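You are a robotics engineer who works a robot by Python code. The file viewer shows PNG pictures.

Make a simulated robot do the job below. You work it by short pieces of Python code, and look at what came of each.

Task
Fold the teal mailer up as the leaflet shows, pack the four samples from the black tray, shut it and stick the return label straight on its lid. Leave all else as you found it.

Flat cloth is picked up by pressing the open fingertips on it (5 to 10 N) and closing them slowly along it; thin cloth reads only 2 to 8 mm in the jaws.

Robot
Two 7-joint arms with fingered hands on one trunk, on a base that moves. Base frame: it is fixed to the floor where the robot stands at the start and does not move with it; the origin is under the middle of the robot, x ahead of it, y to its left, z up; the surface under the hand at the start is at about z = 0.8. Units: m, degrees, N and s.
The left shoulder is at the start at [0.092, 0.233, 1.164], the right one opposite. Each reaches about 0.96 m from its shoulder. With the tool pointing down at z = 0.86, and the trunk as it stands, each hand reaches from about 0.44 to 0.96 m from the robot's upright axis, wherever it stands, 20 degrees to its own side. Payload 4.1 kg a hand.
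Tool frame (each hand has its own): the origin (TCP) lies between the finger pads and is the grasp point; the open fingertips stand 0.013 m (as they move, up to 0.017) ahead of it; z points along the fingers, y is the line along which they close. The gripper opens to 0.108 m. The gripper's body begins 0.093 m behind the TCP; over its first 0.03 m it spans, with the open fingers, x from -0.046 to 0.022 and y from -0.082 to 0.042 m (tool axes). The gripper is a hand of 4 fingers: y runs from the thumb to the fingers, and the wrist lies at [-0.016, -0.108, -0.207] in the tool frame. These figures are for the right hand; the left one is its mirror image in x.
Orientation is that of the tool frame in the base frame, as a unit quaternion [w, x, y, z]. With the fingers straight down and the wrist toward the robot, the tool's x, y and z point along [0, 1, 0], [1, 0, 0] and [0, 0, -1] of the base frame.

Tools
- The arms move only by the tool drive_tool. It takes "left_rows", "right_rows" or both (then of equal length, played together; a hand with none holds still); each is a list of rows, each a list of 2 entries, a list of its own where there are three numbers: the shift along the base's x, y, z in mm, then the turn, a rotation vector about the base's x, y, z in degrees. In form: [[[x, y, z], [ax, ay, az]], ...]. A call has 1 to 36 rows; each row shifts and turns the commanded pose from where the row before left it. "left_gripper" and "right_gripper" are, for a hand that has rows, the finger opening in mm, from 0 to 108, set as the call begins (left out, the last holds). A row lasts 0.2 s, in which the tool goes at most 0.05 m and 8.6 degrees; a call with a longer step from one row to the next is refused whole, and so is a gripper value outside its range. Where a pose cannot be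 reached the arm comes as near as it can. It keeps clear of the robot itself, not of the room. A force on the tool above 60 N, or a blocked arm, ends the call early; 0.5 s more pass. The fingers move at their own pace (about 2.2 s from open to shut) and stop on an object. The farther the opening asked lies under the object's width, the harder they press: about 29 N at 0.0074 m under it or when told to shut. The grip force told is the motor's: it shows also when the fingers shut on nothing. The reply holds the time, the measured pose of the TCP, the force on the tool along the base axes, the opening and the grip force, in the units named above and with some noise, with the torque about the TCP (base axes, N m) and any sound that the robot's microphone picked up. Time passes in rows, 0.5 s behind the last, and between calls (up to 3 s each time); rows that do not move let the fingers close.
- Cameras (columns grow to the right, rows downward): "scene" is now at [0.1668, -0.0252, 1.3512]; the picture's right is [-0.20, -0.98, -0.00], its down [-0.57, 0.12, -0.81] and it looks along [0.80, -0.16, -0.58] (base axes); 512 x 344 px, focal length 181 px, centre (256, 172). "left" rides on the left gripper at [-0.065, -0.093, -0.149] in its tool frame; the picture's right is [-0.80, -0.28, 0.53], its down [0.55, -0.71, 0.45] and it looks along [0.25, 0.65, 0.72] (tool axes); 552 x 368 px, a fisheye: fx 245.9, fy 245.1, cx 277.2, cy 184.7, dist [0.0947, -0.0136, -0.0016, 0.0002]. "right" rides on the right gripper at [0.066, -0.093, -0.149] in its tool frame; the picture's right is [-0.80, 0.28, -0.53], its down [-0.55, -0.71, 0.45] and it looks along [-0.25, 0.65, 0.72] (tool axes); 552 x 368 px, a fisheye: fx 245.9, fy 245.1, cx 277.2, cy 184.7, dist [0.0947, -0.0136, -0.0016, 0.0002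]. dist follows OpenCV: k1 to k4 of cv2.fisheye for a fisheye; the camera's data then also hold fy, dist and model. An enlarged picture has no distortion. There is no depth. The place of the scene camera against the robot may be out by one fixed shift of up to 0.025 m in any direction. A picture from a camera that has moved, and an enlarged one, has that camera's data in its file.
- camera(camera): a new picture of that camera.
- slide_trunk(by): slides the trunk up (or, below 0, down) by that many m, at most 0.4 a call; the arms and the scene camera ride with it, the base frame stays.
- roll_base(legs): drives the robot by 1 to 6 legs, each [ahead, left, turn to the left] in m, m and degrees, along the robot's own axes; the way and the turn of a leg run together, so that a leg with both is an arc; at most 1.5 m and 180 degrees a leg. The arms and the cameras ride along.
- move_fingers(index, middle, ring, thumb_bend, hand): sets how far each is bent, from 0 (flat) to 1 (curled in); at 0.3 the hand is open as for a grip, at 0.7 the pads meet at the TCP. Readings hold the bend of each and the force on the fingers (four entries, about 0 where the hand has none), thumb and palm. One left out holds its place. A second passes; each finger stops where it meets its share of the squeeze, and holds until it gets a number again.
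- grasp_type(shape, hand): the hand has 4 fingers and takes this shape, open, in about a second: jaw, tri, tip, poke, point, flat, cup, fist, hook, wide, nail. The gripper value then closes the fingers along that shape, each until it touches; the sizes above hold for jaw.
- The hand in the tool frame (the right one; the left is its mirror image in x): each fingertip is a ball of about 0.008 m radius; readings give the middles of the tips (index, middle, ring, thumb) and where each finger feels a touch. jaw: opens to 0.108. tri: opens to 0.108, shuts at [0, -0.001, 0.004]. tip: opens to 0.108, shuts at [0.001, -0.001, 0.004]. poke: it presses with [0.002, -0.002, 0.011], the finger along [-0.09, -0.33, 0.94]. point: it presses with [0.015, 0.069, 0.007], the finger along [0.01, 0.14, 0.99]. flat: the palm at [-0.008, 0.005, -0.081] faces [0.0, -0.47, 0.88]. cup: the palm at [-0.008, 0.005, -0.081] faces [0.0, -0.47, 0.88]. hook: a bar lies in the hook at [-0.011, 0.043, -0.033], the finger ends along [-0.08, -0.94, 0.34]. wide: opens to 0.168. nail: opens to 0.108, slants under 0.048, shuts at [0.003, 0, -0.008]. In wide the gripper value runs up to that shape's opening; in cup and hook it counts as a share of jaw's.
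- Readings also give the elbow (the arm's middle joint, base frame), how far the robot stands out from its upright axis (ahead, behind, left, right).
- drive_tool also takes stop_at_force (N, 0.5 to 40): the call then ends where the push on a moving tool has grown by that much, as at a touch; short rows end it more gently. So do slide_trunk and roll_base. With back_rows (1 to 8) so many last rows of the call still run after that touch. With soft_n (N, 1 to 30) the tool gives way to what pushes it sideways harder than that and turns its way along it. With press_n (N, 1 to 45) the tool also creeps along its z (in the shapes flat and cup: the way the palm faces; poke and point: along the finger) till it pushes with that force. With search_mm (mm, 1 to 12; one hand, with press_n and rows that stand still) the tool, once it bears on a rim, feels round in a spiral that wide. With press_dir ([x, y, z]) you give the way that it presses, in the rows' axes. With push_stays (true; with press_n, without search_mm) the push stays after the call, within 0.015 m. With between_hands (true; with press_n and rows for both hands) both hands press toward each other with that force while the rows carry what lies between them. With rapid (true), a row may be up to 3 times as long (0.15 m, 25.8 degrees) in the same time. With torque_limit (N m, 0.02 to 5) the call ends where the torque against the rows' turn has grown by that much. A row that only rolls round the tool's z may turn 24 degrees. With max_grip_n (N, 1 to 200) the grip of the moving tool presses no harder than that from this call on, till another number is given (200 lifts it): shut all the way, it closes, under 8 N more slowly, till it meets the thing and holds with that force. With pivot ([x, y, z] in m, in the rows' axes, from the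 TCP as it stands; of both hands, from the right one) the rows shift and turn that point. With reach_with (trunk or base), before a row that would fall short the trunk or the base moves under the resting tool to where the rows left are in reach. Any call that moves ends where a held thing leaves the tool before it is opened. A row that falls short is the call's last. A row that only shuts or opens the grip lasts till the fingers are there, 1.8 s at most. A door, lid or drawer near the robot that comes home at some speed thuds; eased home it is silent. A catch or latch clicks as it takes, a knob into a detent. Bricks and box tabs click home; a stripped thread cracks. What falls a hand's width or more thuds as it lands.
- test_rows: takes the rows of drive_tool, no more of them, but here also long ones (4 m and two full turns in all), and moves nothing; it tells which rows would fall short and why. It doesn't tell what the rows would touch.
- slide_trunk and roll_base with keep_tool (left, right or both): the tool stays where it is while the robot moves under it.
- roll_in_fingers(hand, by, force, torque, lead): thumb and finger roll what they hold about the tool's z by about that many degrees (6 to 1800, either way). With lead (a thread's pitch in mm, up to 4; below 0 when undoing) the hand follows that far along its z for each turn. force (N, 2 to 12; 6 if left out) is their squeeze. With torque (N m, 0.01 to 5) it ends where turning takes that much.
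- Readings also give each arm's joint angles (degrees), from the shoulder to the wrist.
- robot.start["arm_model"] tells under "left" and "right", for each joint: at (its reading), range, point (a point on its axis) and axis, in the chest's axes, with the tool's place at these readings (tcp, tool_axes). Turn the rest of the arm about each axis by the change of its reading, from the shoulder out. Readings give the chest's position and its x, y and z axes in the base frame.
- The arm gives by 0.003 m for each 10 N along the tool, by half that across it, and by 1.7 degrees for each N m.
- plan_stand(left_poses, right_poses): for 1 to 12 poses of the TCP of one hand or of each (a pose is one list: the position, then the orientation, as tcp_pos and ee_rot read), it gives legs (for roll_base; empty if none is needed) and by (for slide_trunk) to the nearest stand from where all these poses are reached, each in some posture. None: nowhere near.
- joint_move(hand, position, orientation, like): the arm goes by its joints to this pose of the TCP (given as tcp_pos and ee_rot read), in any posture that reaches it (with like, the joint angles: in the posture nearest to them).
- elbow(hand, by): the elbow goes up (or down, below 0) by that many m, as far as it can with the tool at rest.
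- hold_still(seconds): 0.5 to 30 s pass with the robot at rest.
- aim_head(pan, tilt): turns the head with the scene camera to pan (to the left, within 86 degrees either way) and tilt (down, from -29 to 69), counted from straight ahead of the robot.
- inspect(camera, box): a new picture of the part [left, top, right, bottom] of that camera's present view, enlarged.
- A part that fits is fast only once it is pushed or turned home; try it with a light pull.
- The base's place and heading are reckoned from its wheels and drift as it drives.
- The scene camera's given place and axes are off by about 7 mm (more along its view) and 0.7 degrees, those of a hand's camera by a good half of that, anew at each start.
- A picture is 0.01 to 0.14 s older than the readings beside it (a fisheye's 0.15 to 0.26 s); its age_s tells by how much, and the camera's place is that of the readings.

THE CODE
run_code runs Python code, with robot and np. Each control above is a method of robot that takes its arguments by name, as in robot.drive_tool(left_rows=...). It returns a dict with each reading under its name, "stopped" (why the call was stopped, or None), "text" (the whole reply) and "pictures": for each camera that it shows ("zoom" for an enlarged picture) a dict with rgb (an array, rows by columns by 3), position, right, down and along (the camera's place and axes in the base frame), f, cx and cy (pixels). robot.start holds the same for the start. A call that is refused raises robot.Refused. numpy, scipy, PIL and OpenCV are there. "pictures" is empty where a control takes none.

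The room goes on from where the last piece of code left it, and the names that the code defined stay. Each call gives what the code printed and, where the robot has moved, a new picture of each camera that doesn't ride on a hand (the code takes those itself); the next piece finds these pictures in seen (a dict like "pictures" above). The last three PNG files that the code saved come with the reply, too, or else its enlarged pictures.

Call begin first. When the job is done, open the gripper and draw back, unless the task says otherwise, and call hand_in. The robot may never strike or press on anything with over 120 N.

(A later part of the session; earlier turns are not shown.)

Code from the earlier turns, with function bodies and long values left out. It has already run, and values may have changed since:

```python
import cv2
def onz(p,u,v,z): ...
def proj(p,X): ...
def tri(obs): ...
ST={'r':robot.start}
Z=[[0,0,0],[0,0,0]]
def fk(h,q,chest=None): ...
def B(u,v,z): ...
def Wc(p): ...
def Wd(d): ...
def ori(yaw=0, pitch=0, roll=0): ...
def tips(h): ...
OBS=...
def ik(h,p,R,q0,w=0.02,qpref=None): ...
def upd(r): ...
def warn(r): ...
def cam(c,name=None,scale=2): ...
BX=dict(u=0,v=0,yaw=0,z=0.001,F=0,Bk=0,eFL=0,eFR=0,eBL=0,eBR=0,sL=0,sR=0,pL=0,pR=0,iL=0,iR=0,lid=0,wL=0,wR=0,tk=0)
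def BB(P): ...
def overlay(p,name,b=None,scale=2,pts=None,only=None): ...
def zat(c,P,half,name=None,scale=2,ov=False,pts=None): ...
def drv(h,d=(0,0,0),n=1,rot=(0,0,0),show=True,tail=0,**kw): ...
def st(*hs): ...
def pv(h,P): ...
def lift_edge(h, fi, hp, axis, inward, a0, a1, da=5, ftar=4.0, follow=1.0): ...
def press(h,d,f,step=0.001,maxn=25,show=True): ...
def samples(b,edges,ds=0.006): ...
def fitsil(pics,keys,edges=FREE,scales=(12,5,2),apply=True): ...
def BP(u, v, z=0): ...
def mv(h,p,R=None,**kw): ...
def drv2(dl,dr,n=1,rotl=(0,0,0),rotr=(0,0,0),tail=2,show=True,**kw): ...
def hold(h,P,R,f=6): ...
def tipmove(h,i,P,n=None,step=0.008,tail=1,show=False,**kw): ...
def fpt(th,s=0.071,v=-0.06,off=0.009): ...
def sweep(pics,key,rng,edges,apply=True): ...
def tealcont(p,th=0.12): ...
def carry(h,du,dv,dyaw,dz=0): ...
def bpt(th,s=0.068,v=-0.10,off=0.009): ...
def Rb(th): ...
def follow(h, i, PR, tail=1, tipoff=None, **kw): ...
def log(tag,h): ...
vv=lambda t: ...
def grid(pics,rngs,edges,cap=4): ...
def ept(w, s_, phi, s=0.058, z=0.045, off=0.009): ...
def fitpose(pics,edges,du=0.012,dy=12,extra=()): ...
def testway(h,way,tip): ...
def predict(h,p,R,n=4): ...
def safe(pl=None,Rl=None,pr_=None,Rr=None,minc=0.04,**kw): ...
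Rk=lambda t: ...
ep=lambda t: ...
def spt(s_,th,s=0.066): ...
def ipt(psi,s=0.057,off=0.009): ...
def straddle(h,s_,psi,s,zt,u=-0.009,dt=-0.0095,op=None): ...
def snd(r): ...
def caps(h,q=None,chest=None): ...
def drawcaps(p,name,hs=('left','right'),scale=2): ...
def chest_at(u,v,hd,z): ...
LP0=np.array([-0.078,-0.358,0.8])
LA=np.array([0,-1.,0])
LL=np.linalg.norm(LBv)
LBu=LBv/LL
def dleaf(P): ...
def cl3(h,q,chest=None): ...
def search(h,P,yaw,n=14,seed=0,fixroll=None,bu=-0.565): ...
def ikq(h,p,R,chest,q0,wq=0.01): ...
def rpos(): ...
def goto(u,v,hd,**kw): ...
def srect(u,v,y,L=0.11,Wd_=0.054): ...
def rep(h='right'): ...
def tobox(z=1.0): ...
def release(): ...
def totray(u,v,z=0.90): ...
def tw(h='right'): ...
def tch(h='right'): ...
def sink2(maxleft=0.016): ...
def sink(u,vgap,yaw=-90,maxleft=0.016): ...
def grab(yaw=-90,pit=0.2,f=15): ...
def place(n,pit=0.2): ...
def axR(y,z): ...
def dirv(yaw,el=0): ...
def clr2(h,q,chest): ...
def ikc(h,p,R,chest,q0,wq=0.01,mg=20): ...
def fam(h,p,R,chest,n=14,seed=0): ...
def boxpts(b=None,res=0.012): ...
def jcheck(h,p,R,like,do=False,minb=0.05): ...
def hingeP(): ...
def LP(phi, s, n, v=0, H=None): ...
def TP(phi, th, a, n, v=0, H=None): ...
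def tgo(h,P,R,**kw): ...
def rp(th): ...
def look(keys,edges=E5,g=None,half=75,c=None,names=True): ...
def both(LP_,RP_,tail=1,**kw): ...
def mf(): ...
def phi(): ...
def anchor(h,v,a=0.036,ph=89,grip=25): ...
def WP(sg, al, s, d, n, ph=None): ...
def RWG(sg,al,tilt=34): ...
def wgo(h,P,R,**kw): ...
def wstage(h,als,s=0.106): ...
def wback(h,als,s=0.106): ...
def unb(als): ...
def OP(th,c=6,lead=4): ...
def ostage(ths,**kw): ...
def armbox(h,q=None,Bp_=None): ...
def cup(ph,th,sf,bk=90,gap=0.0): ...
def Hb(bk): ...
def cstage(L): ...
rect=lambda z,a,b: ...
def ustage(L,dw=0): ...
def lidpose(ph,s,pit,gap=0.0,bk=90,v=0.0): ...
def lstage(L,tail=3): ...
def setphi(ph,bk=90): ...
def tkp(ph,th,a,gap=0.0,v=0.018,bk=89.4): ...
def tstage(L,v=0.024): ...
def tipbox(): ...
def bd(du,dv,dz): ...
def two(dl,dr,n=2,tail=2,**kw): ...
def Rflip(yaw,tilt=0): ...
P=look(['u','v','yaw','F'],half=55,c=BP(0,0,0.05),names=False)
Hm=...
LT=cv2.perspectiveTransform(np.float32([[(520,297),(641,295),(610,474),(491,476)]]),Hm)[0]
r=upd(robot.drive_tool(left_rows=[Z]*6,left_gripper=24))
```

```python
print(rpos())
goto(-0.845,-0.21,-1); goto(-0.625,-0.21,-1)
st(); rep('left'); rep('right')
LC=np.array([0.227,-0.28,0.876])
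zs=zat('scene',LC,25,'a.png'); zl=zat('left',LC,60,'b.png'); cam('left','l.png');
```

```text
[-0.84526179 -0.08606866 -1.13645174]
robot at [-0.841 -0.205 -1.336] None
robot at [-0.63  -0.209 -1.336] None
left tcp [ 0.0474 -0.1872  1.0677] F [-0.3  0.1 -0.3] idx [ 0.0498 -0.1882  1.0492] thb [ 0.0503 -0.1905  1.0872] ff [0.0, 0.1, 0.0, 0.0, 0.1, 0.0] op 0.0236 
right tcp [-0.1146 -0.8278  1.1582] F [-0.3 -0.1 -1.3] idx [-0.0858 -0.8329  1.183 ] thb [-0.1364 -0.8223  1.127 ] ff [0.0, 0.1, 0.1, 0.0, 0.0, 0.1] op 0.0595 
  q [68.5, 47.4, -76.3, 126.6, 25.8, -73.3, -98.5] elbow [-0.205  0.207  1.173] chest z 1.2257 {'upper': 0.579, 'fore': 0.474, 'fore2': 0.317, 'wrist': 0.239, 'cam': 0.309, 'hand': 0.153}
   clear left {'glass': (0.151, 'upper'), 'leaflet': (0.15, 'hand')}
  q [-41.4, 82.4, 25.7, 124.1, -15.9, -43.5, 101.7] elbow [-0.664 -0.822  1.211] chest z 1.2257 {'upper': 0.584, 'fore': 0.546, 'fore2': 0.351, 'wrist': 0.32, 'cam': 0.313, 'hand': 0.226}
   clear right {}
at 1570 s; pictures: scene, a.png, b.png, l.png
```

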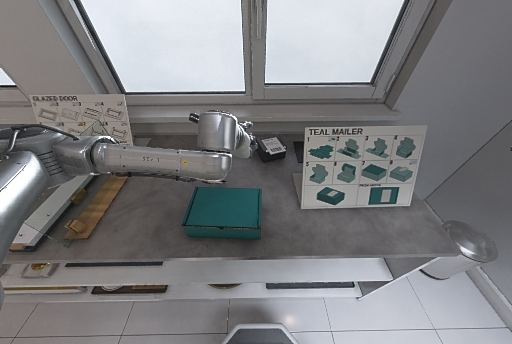

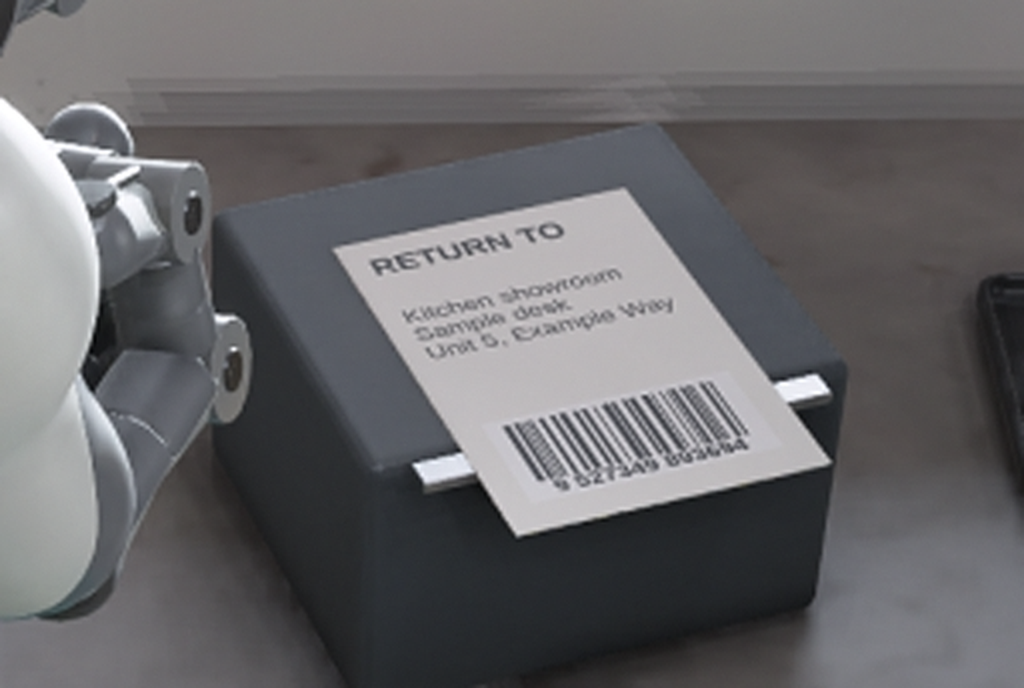

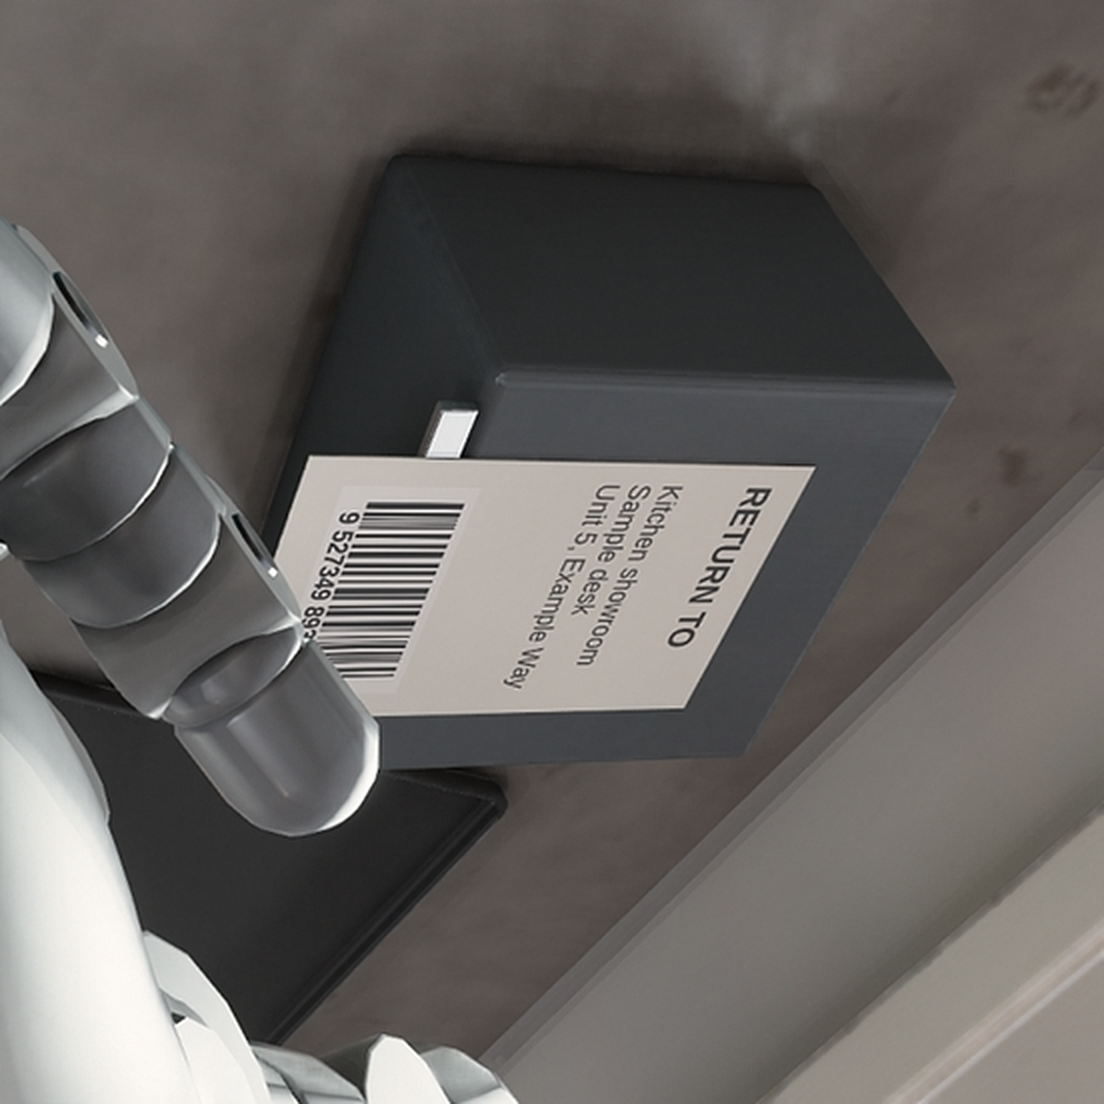

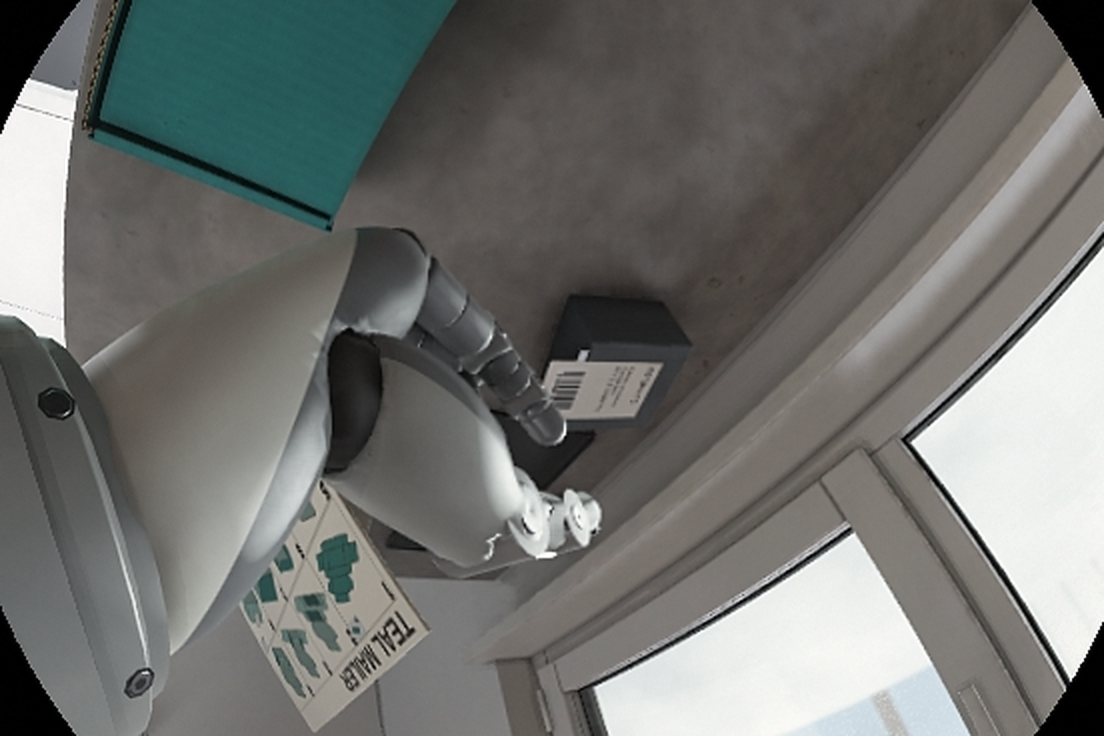

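```python
o={'TL':((333,249),(816,466)),'TR':((626,187),(685,709)),'BL':((518,537),(309,456))}
L2={}
for k,(a,b) in o.items():
    X,e=tri([(zs,a[0]/2,a[1]/2),(zl,b[0]/2,b[1]/2)]); L2[k]=Wc(X); print(k,Wc(X).round(4),np.round(e,4))
for z in (0.875,):
    print('scene',[Wc(onz(zs,a[0]/2,a[1]/2,z)).round(4) for a in [(333,249),(626,187),(831,462),(518,537)]])
    print('left',[Wc(onz(zl,a[0]/2,a[1]/2,z)).round(4) for a in [(816,466),(685,709),(309,456),(440,407),(478,411),(424,455)]])
ps=cam('scene'); pl=cam('left')
X,e=tri([(ps,305,127),(pl,430/2,628/2)]); print('leaflet top left',Wc(X).round(3),np.round(e,4),'bottom left',Wc(onz(ps,301,209,0.8)).round(3)); print(LP0,LA,LBu,LL)
```

```text
TL [ 0.2779 -0.2423  0.8693] [0.0015 0.0015]
TR [ 0.301  -0.3151  0.87  ] [0.0015 0.0015]
BL [ 0.1683 -0.2777  0.869 ] [0.0017 0.0017]
scene [array([ 0.2672, -0.2411,  0.875 ]), array([ 0.2909, -0.3133,  0.875 ]), array([ 0.1827, -0.3473,  0.875 ]), array([ 0.1587, -0.2758,  0.875 ])]
left [array([ 0.2736, -0.2402,  0.875 ]), array([ 0.2971, -0.3124,  0.875 ]), array([ 0.1655, -0.2752,  0.875 ]), array([ 0.1835, -0.2556,  0.875 ]), array([ 0.1915, -0.2537,  0.875 ]), array([ 0.1877, -0.2671,  0.875 ])]
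leaflet top left [ 0.075 -0.375  1.06 ] [0.0001 0.0001] bottom left [-0.08  -0.375  0.8  ]
[-0.078 -0.358  0.8  ] [ 0. -1.  0.] [0.49578993 0.         0.86844248] 0.3085984445845442
at 1570 s; pictures: none, as the robot has not moved
```

```python
for k in ('leaflet','leaflet2'): OBS[k]=OBS[k]+np.array([0,-0.014,0])
LP0=LP0+np.array([0,-0.014,0])
BX['v']-=0.014
RF=Rflip(-10,2)
ax_=dirv(18.3); lf_=dirv(108.3)
PG=np.array([0.166,-0.2755,0.873])-0.03*lf_+0.011*ax_; print(PG)
q=np.array(ST['r']['left_joint angles'])
for P_ in (PG+[-0.06,0.04,0.10],PG-0.045*dirv(0)+[0,0,0.03],PG-0.04*dirv(0),PG):
    q,e=ik('left',BB(P_),RF,q); print(P_.round(3),q.round(0),round(e,1),armbox('left',q),{k:round(v,3) for k,v in cl3('left',q).items()})
mv('left',BB(PG+[-0.06,0.04,0.10]),RF); rep('left'); print(armbox('left'))
zl2=zat('left',LC,75,'b.png');
```

```text
[ 0.18586345 -0.30052885  0.873     ]
[ 0.126 -0.261  0.973] [ 67.  26. -82.  96.  17. -72. -91.] 0.0 ({'fore': 0.131, 'fore2': 0.092, 'wrist': 0.107, 'cam': 0.169}, np.float64(0.93)) {'upper': 0.453, 'fore': 0.345, 'fore2': 0.163, 'wrist': 0.093, 'cam': 0.163, 'hand': 0.072}
[ 0.141 -0.301  0.903] [ 65.  17. -85.  80.  13. -65. -89.] 0.0 ({'fore': 0.087, 'fore2': 0.029, 'wrist': 0.052, 'cam': 0.099}, np.float64(0.86)) {'upper': 0.402, 'fore': 0.295, 'fore2': 0.102, 'wrist': 0.035, 'cam': 0.102, 'hand': 0.039}
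[ 0.146 -0.301  0.873] [ 63.  15. -87.  75.  11. -61. -88.] 0.0 ({'fore': 0.067, 'fore2': 0.001, 'wrist': 0.029, 'cam': 0.071}, np.float64(0.83)) {'upper': 0.395, 'fore': 0.289, 'fore2': 0.09, 'wrist': 0.029, 'cam': 0.092, 'hand': 0.043}
[ 0.186 -0.301  0.873] [ 65.  12. -86.  66.  14. -54. -90.] 0.0 ({'fore': 0.074, 'fore2': 0.003, 'wrist': 0.048, 'cam': 0.085}, np.float64(0.83)) {'upper': 0.378, 'fore': 0.273, 'fore2': 0.068, 'wrist': 0.029, 'cam': 0.081, 'hand': 0.06}
left tcp [ 0.1225 -0.2605  0.9755] F [ 1.1 -0.2 -0.5] idx [ 0.1254 -0.261   0.9571] thb [ 0.1257 -0.263   0.9951] ff [0.0, 0.0, 0.0, 0.1, 0.1, 0.0] op 0.0236 
   min clearance 0.068
  q [67.1, 26.0, -81.1, 96.5, 17.3, -72.9, -91.1] elbow [-0.179  0.087  1.109] chest z 1.2264 {'upper': 0.456, 'fore': 0.348, 'fore2': 0.168, 'wrist': 0.098, 'cam': 0.168, 'hand': 0.071}
   clear left {'leaflet': (0.068, 'hand')}
({'fore': 0.133, 'fore2': 0.096, 'wrist': 0.112, 'cam': 0.173}, np.float64(0.935))
at 1573 s; pictures: scene, b.png
```

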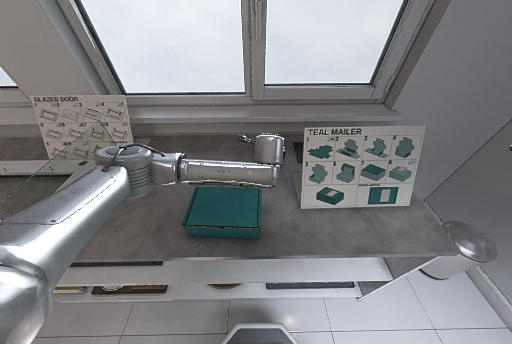

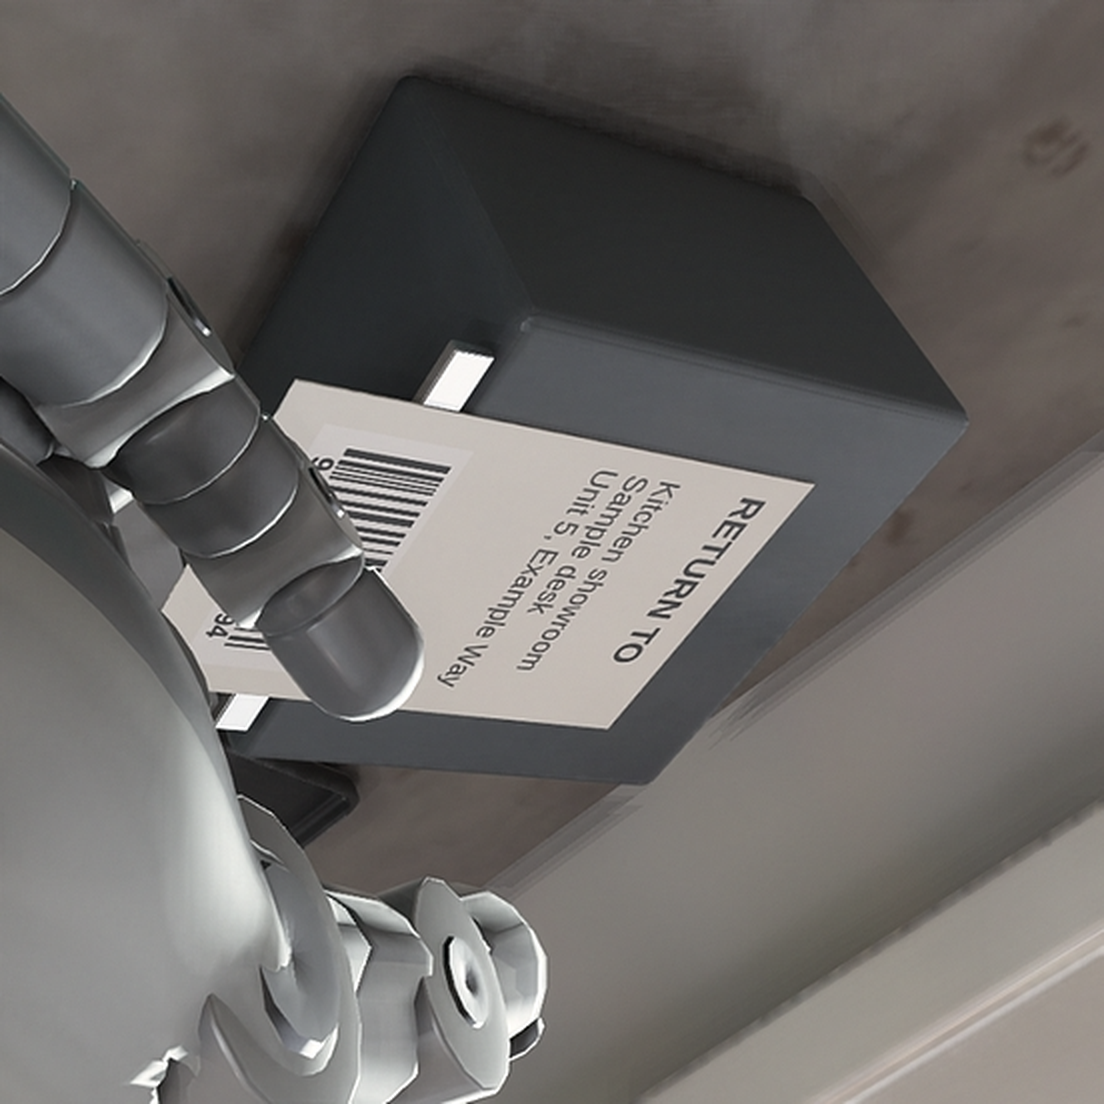

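```python
o={'TL':((816,466),(812,484)),'TR':((685,709),(608,728)),'BL':((309,456),(295,380)),'bar':((440,407),(456,349))}
for k,(a,b) in o.items():
    X,e=tri([(zl,a[0]/2,a[1]/2),(zl2,b[0]/2,b[1]/2)]); print(k,Wc(X).round(4),np.round(e,4))
for z in (0.871,0.875):
    A=[Wc(onz(zl2,a[0]/2,a[1]/2,z)) for a in [(812,484),(608,728),(295,380),(456,349),(422,402)]]; print(z,np.round(A,4).tolist(),np.linalg.norm(A[0]-A[1]).round(4),np.linalg.norm(A[0]-A[2]).round(4))
for yw,tl in ((-10,2),(-14,6),(-14,10)):
    for q3 in (-70,-86,-105,-120):
        qq=np.array([65+(-86-q3)*0.6,14,q3,68,14,-54,-90-(q3+86)*0.9]); 
        q,e=ik('left',BB(PG-0.02*dirv(0)),Rflip(yw,tl),qq,w=0.05); c=cl3('left',q)
        print(yw,tl,q.round(0),round(e,1),armbox('left',q)[0],round(min(c.values()),3),'elb',Wc(fk('left',q)[2][3]).round(2))
```

```text
TL [ 0.2858 -0.2459  0.8628] [0.0014 0.0014]
TR [ 0.316  -0.3246  0.8588] [0.0008 0.0008]
BL [ 0.1766 -0.2857  0.8572] [0.0021 0.0021]
bar [ 0.1934 -0.2632  0.8606] [0.0017 0.0017]
0.871 [[0.2723, -0.242, 0.871], [0.2963, -0.3149, 0.871], [0.1624, -0.2771, 0.871], [0.1814, -0.2577, 0.871], [0.1851, -0.2691, 0.871]] 0.0768 0.1153
0.875 [[0.2667, -0.2406, 0.875], [0.2902, -0.3121, 0.875], [0.1591, -0.275, 0.875], [0.1777, -0.2559, 0.875], [0.1813, -0.2672, 0.875]] 0.0752 0.113
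-10 2 [  56.   10.  -73.   68.    6.  -59. -101.] 0.0 {'fore': 0.038, 'fore2': 0.004, 'wrist': 0.038, 'cam': 0.077} 0.028 elb [-0.22  0.    1.02]
-10 2 [ 64.  14. -87.  70.  13. -57. -89.] 0.0 {'fore': 0.072, 'fore2': 0.002, 'wrist': 0.038, 'cam': 0.077} 0.028 elb [-0.19  0.01  1.07]
-10 2 [  75.   15. -104.   71.   20.  -53.  -74.] 0.0 {'fore': 0.12, 'fore2': -0.003, 'wrist': 0.038, 'cam': 0.077} 0.028 elb [-0.17  0.    1.13]
-10 2 [  83.   13. -117.   72.   24.  -48.  -61.] 0.0 {'fore': 0.156, 'fore2': -0.001, 'wrist': 0.038, 'cam': 0.077} 0.028 elb [-0.16 -0.02  1.17]
-14 6 [  57.   12.  -73.   71.   14.  -58. -107.] 0.0 {'fore': 0.051, 'fore2': 0.02, 'wrist': 0.045, 'cam': 0.091} 0.037 elb [-0.21  0.01  1.03]
-14 6 [ 66.  16. -87.  72.  20. -54. -95.] 0.0 {'fore': 0.088, 'fore2': 0.015, 'wrist': 0.045, 'cam': 0.091} 0.037 elb [-0.18  0.02  1.08]
-14 6 [  77.   17. -105.   74.   26.  -48.  -79.] 0.0 {'fore': 0.136, 'fore2': 0.011, 'wrist': 0.045, 'cam': 0.091} 0.037 elb [-0.16  0.01  1.14]
-14 6 [  85.   15. -119.   74.   28.  -42.  -65.] 0.0 {'fore': 0.173, 'fore2': 0.015, 'wrist': 0.045, 'cam': 0.091} 0.037 elb [-0.15 -0.01  1.19]
-14 10 [  59.   12.  -72.   71.   20.  -60. -110.] 0.0 {'fore': 0.064, 'fore2': 0.038, 'wrist': 0.057, 'cam': 0.105} 0.036 elb [-0.21  0.01  1.04]
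-14 10 [ 67.  16. -86.  72.  27. -56. -98.] 0.0 {'fore': 0.1, 'fore2': 0.034, 'wrist': 0.057, 'cam': 0.105} 0.036 elb [-0.18  0.02  1.09]
-14 10 [  78.   17. -104.   74.   33.  -48.  -83.] 0.0 {'fore': 0.149, 'fore2': 0.028, 'wrist': 0.057, 'cam': 0.105} 0.036 elb [-0.16  0.01  1.15]
-14 10 [  87.   15. -119.   74.   36.  -41.  -70.] 0.1 {'fore': 0.187, 'fore2': 0.029, 'wrist': 0.057, 'cam': 0.105} 0.036 elb [-0.15 -0.02  1.2 ]
at 1573 s; pictures: none, as the robot has not moved
```

```python
RF=Rflip(-14,7)
BLp=np.array([0.1615,-0.276,0.873]); PG=BLp-0.03*lf_+0.011*ax_; print(PG)
TF=np.array([0,0,0.0035])
def lgo(P,R=None,tail=2,**kw):
    r=follow('left',0,[(P,RF if R is None else R)],tipoff=TF,tail=tail,**kw); st('left'); print('   ',armbox('left')[0],{k:round(v,3) for k,v in cl3('left',None).items()}); return r
lgo(PG+[-0.045,0.012,0.04]); lgo(PG+[-0.04,0.004,0.012]); lgo(PG+[-0.038,0.002,0.0]); mf()
zl3=zat('left',PG+0.025*ax_,70,'b.png'); zat('scene',np.array([-0.03,-0.28,0.92]),55,'z.png');
```

```text
[ 0.18136345 -0.30102885  0.873     ]
left tcp [ 0.1343 -0.2884  0.9133] F [-0.1  0.3  0.7] idx [ 0.1356 -0.2888  0.8947] thb [ 0.1389 -0.2916  0.9325] ff [0.0, 0.1, 0.0, 0.0, 0.1, 0.1] op 0.0236 
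    {'fore': 0.111, 'fore2': 0.056, 'wrist': 0.068, 'cam': 0.127} {'upper': 0.43, 'fore': 0.322, 'fore2': 0.131, 'wrist': 0.061, 'cam': 0.128, 'hand': 0.056}
left tcp [ 0.1377 -0.295   0.8866] F [-0.2  0.7 -0.7] idx [ 0.1391 -0.2953  0.868 ] thb [ 0.1423 -0.298   0.9058] ff [0.0, 0.1, 0.1, 0.1, 0.1, 0.0] op 0.0236 
    {'fore': 0.091, 'fore2': 0.031, 'wrist': 0.045, 'cam': 0.1} {'upper': 0.417, 'fore': 0.31, 'fore2': 0.114, 'wrist': 0.048, 'cam': 0.113, 'hand': 0.053}
left tcp [ 0.1396 -0.2989  0.8721] F [ 0.6 -0.5  0.3] idx [ 0.141  -0.2993  0.8535] thb [ 0.1443 -0.3018  0.8913] ff [0.0, 0.1, 0.0, 0.1, 0.0, 0.0] op 0.0236 
    {'fore': 0.083, 'fore2': 0.019, 'wrist': 0.036, 'cam': 0.088} {'upper': 0.411, 'fore': 0.305, 'fore2': 0.107, 'wrist': 0.043, 'cam': 0.107, 'hand': 0.051}
    meanF [[-0.0, 0.3, -0.1], [-0.2, 0.1, 0.4]]
at 1577 s; pictures: scene, b.png, z.png
```

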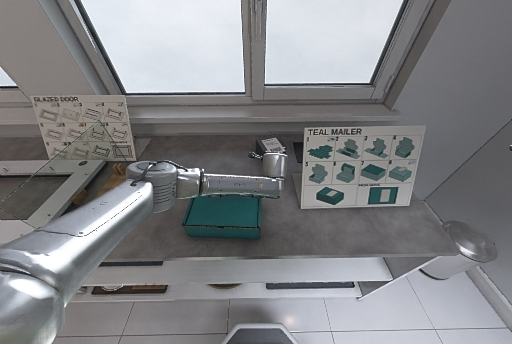

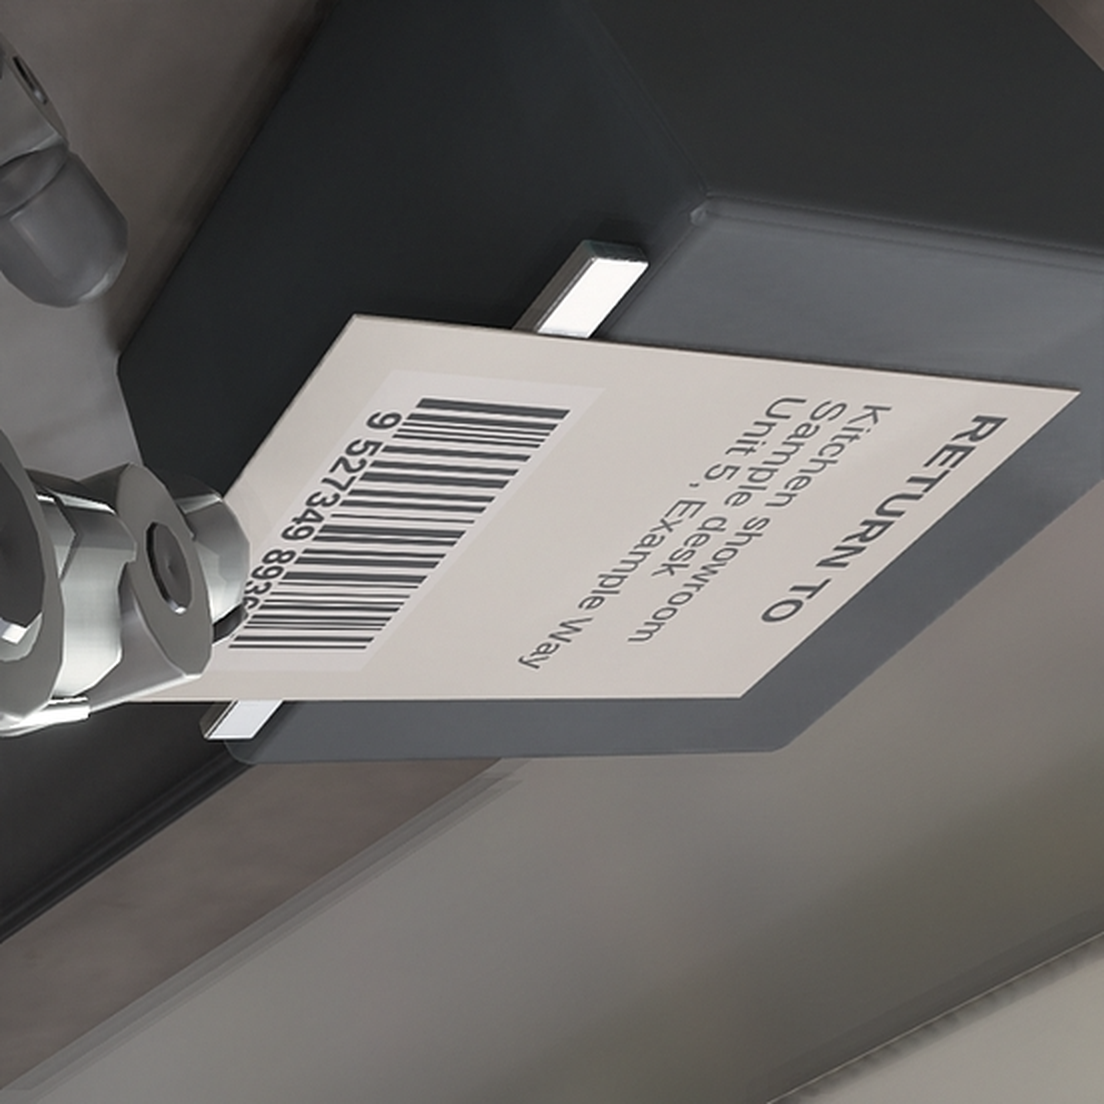

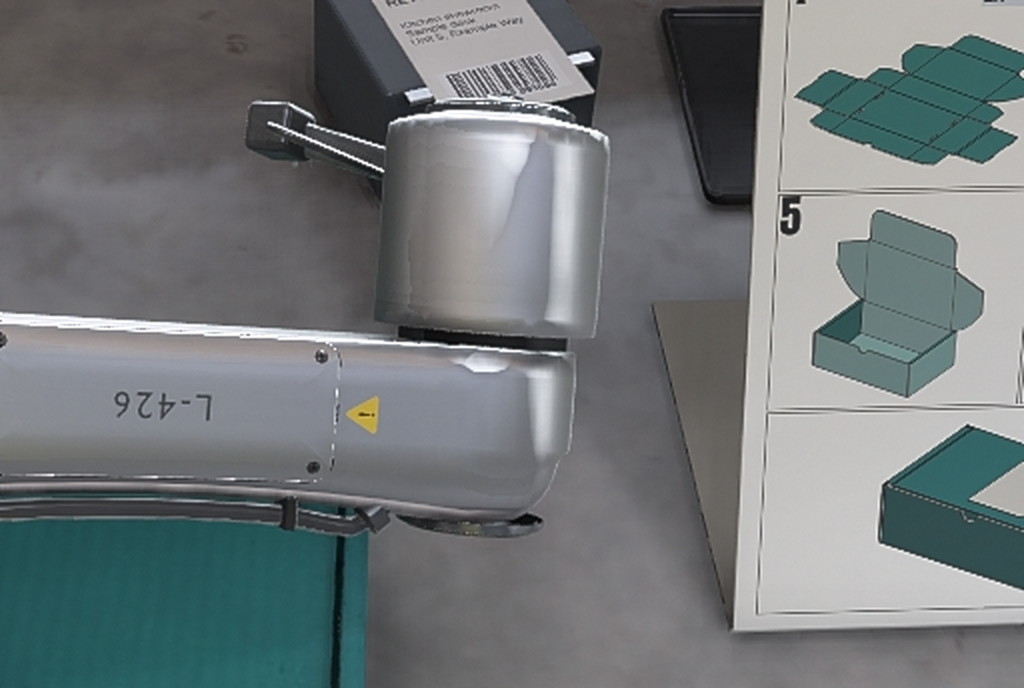

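```python
o={'TL':((812,484),(1078,391)),'TR':((608,728),(741,696)),'BL':((295,380),(355,315)),'bar':((456,349),(593,257))}
L3={}
for k,(a,b) in o.items():
    X,e=tri([(zl2,a[0]/2,a[1]/2),(zl3,b[0]/2,b[1]/2)]); L3[k]=Wc(X); print(k,Wc(X).round(4),np.round(e,4))
for z in (0.870,0.873,0.876):
    A=[Wc(onz(zl3,a[0]/2,a[1]/2,z)) for a in [(1078,391),(741,696),(355,315),(593,257),(533,331)]]; print(z,np.round(A,4).tolist(),np.linalg.norm(A[0]-A[1]).round(4),np.linalg.norm(A[0]-A[2]).round(4))
print([ (proj(zl3,BB(t))*2).round() for t in tips('left')[[0,3]]])
```

```text
TL [ 0.2748 -0.2424  0.8691] [0.0003 0.0003]
TR [ 0.3002 -0.3169  0.8685] [0.0001 0.0001]
BL [ 0.1678 -0.2806  0.8645] [0.0001 0.0001]
bar [ 0.1873 -0.2603  0.8648] [0. 0.]
0.87 [[0.2725, -0.2417, 0.87], [0.2963, -0.3154, 0.87], [0.161, -0.277, 0.87], [0.1798, -0.2576, 0.87], [0.1835, -0.2694, 0.87]] 0.0774 0.117
0.873 [[0.2657, -0.2406, 0.873], [0.2888, -0.3122, 0.873], [0.1572, -0.2749, 0.873], [0.1755, -0.256, 0.873], [0.1791, -0.2675, 0.873]] 0.0753 0.1138
0.876 [[0.2588, -0.2395, 0.876], [0.2812, -0.3091, 0.876], [0.1534, -0.2728, 0.876], [0.1712, -0.2545, 0.876], [0.1747, -0.2656, 0.876]] 0.0731 0.1105
[array([ 51., 271.]), array([140., 586.])]
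at 1577 s; pictures: none, as the robot has not moved
```

```python
BLp=np.array([0.1605,-0.2765,0.8705]); PG=BLp-0.034*lf_+0.012*ax_; print(PG)
lgo(PG+[-0.018,0,0],tail=0); lgo(PG,tail=2); mf()
r=upd(robot.drive_tool(left_rows=[Z]*4,left_gripper=12)); st('left'); print(r['left_fingertips'])
zl4=zat('left',PG+0.01*ax_,55,'b.png')
A=[PG,tips('left')[0],tips('left')[3]]; print([(proj(zl4,BB(t))*2).round() for t in A])
```

```text
[ 0.18256885 -0.30501256  0.8705    ]
left tcp [ 0.1626 -0.3033  0.8704] F [ 1.2 -0.5 -0.5] idx [ 0.1637 -0.3035  0.8518] thb [ 0.1674 -0.3065  0.8896] ff [0.0, 0.0, 0.0, 0.0, 0.0, 0.0] op 0.0236 
    {'fore': 0.087, 'fore2': 0.023, 'wrist': 0.047, 'cam': 0.094} {'upper': 0.397, 'fore': 0.291, 'fore2': 0.089, 'wrist': 0.034, 'cam': 0.093, 'hand': 0.051}
left tcp [ 0.177  -0.3044  0.8716] F [0.4 0.2 0.5] idx [ 0.1783 -0.3046  0.853 ] thb [ 0.1817 -0.3076  0.8908] ff [0.1, 0.0, 0.0, 0.0, 0.0, 0.0] op 0.0236 
    {'fore': 0.09, 'fore2': 0.023, 'wrist': 0.056, 'cam': 0.099} {'upper': 0.389, 'fore': 0.283, 'fore2': 0.078, 'wrist': 0.034, 'cam': 0.089, 'hand': 0.057}
    meanF [[0.6, 0.0, -0.0], [-0.1, -0.3, 0.0]]
left tcp [ 0.1771 -0.3044  0.8712] F [ 0.3 -0.9  0.4] idx [ 0.1809 -0.3039  0.8576] thb [ 0.1826 -0.3057  0.8851] ff [0.1, 0.0, 0.0, 0.1, 0.0, 0.0] op 0.0078 
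[[-0.0013, 0.0131, 0.0052], [0.0099, -0.0044, -0.0508], [0.0274, -0.0081, -0.0602], [-0.0001, -0.0145, 0.0039]]
[array([428., 527.]), array([385., 385.]), array([469., 694.])]
at 1580 s; pictures: scene, b.png
```

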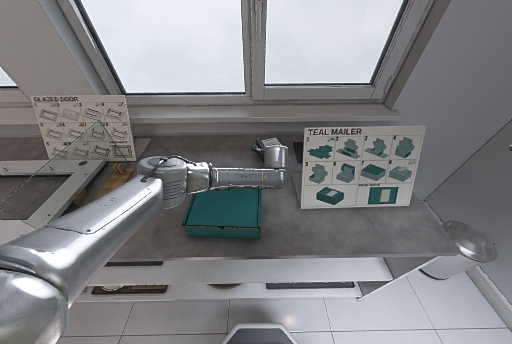

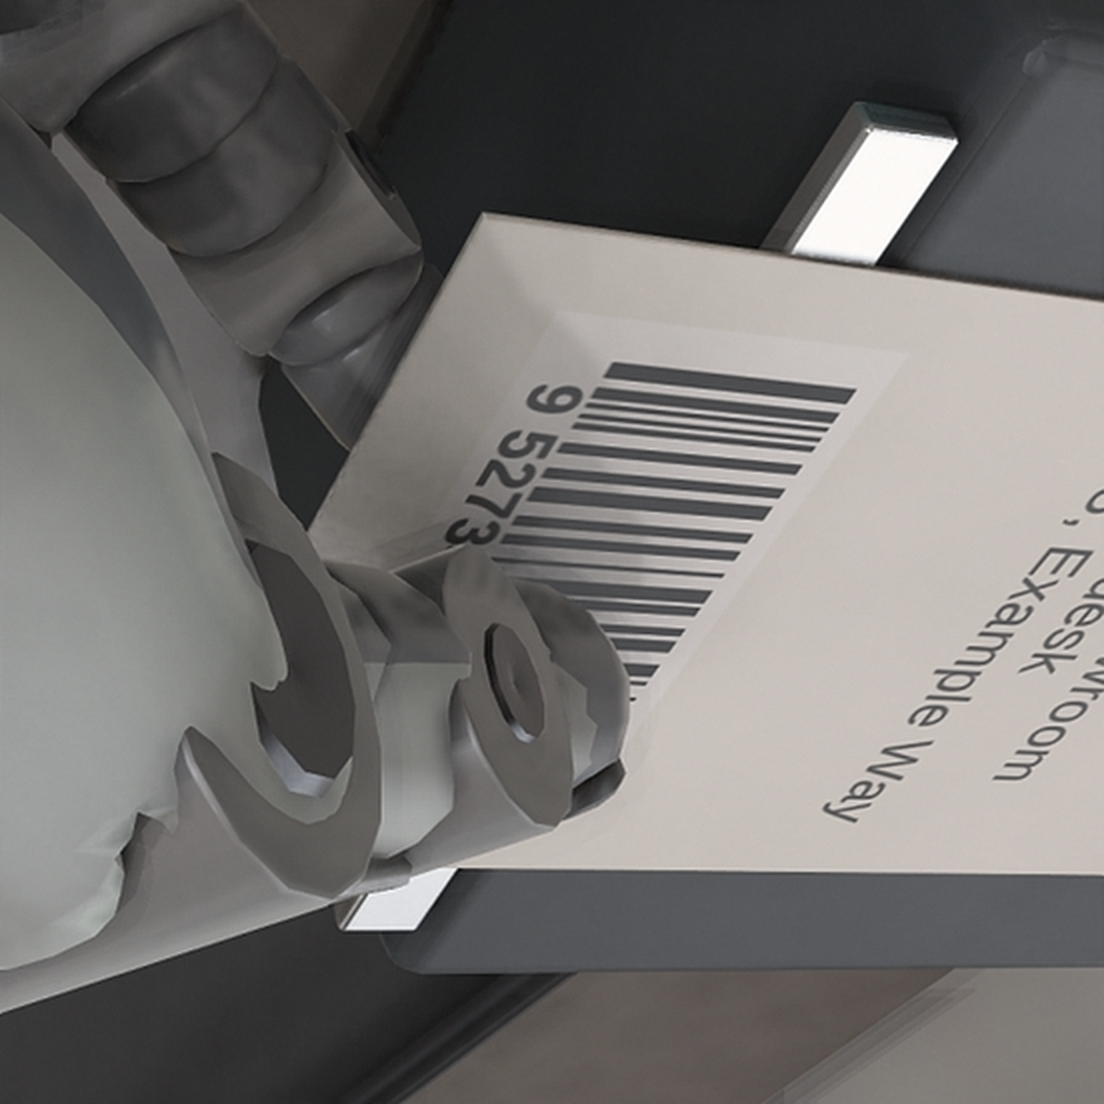

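```python
r=upd(robot.drive_tool(left_rows=[Z]*7,left_gripper=0,max_grip_n=12)); st('left'); mf(); tch('left'); print(r['left_fingertips'],r['left_gripper_force'])
zl5=zat('left',PG+0.035*ax_,85,'b.png'); zat('scene',LC,25,'a.png');
```

```text
left tcp [ 0.1784 -0.3051  0.8727] F [ 0.3 -1.3  4.1] idx [ 0.1811 -0.3034  0.8699] thb [ 0.1823 -0.3049  0.8796] ff [8.0, 0.0, 0.0, 0.1, 12.2, 0.0] op 0.0 
    meanF [[0.8, -0.6, 2.9], [-0.2, 0.0, 0.1]]
    touch W [[0.1807, -0.3037, 0.8742], None, None, [0.1827, -0.3051, 0.8752]]
[[-0.0023, 0.0025, 0.0025], [0.0086, -0.002, -0.0625], [0.0264, -0.005, -0.0714], [-0.0011, -0.0073, 0.0028]] 11.7
at 1583 s; pictures: scene, b.png, a.png
```

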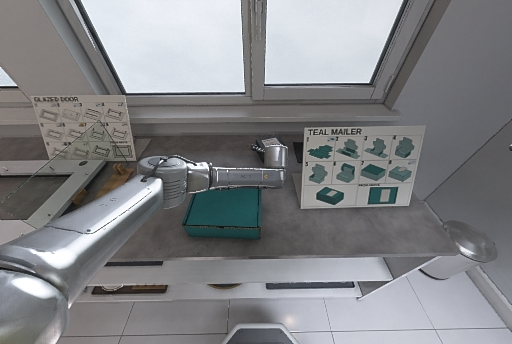

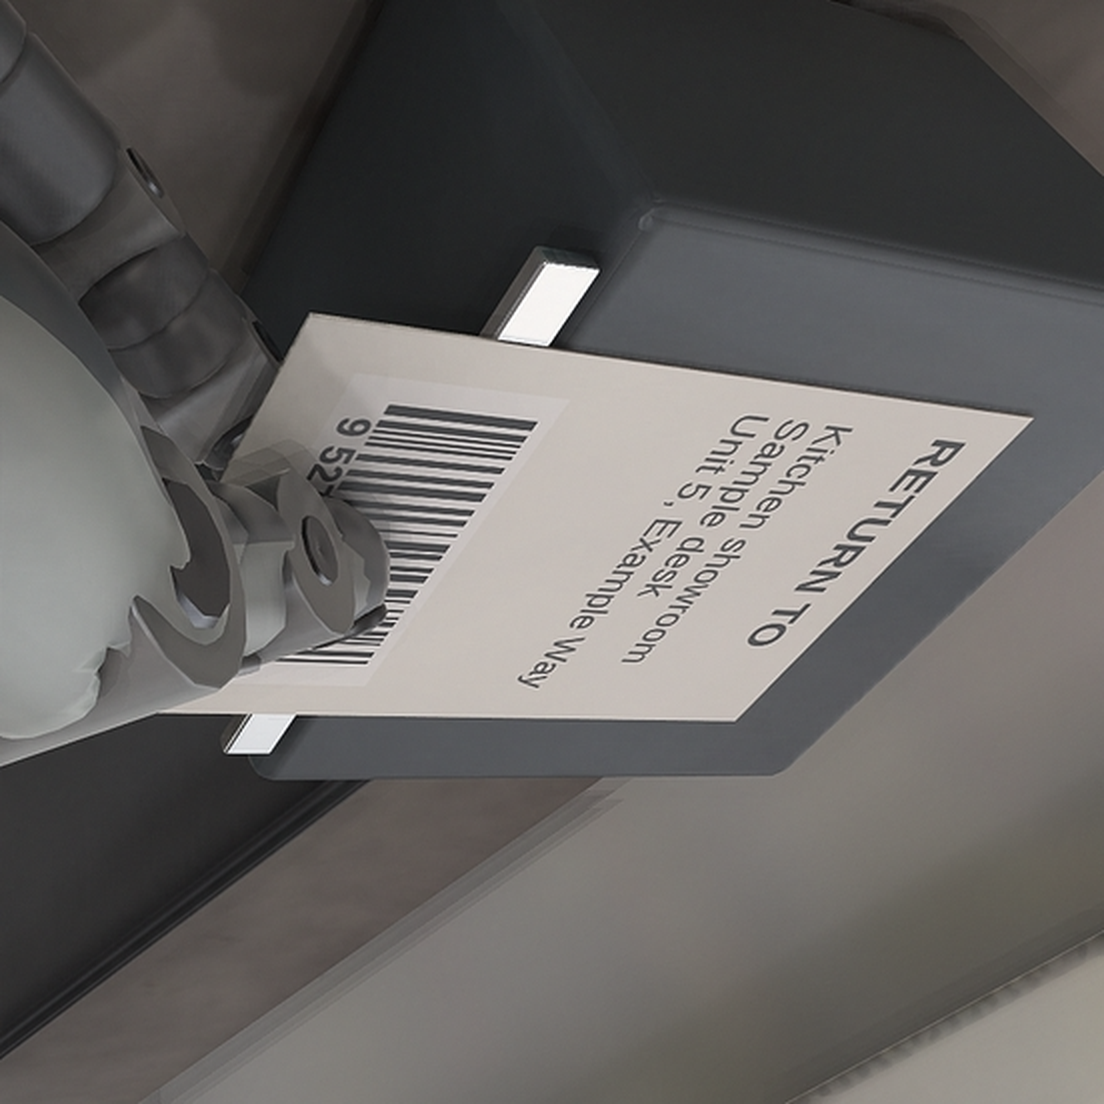

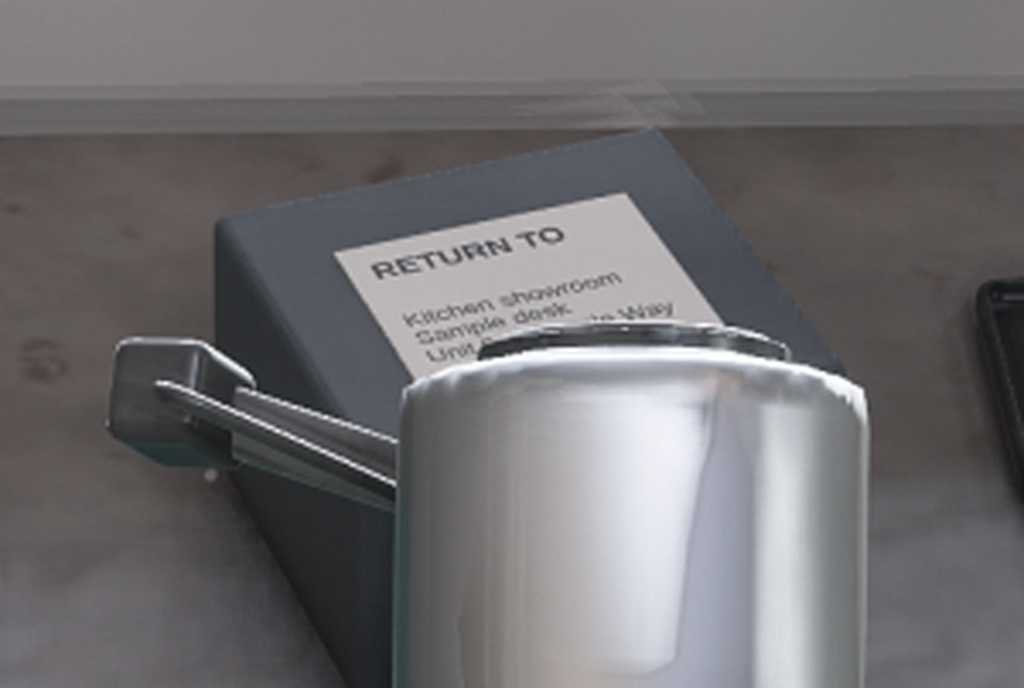

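```python
r=drv('left',[0,0,0.0012],1,tail=3); mf()
for k in range(8):
    r=drv('left',-ax_*0.0015+np.array([0,0,0.0006]),1,tail=2,show=False); F=Wd(r['left_mean force']); print(k,Wc(r['left_tcp_pos']).round(4),F.round(1),r['left_finger forces'],r['stopped'])
    if np.linalg.norm(F)>5.5 or r['stopped']: break
zl6=zat('left',PG+0.035*ax_,85,'b.png'); zat('scene',LC,25,'a.png');
```

```text
left tcp [ 0.1782 -0.3051  0.873 ] F [2.4 0.  3. ] idx [ 0.1809 -0.3034  0.8702] thb [ 0.1821 -0.305   0.8799] ff [7.9, 0.0, 0.0, 0.0, 10.3, 0.0] op 0.0 
    meanF [[2.1, -0.5, 2.1], [-0.1, 0.3, -0.0]]
0 [ 0.1779 -0.3051  0.873 ] [ 4.6 -0.7  2.1] [7.8, 0.0, 0.0, 0.1, 10.0, 0.0] None
1 [ 0.1782 -0.3051  0.8737] [6.1 0.5 0.5] [9.4, 0.1, 0.0, 0.0, 9.7, 0.1] None
at 1586 s; pictures: scene, b.png, a.png
```

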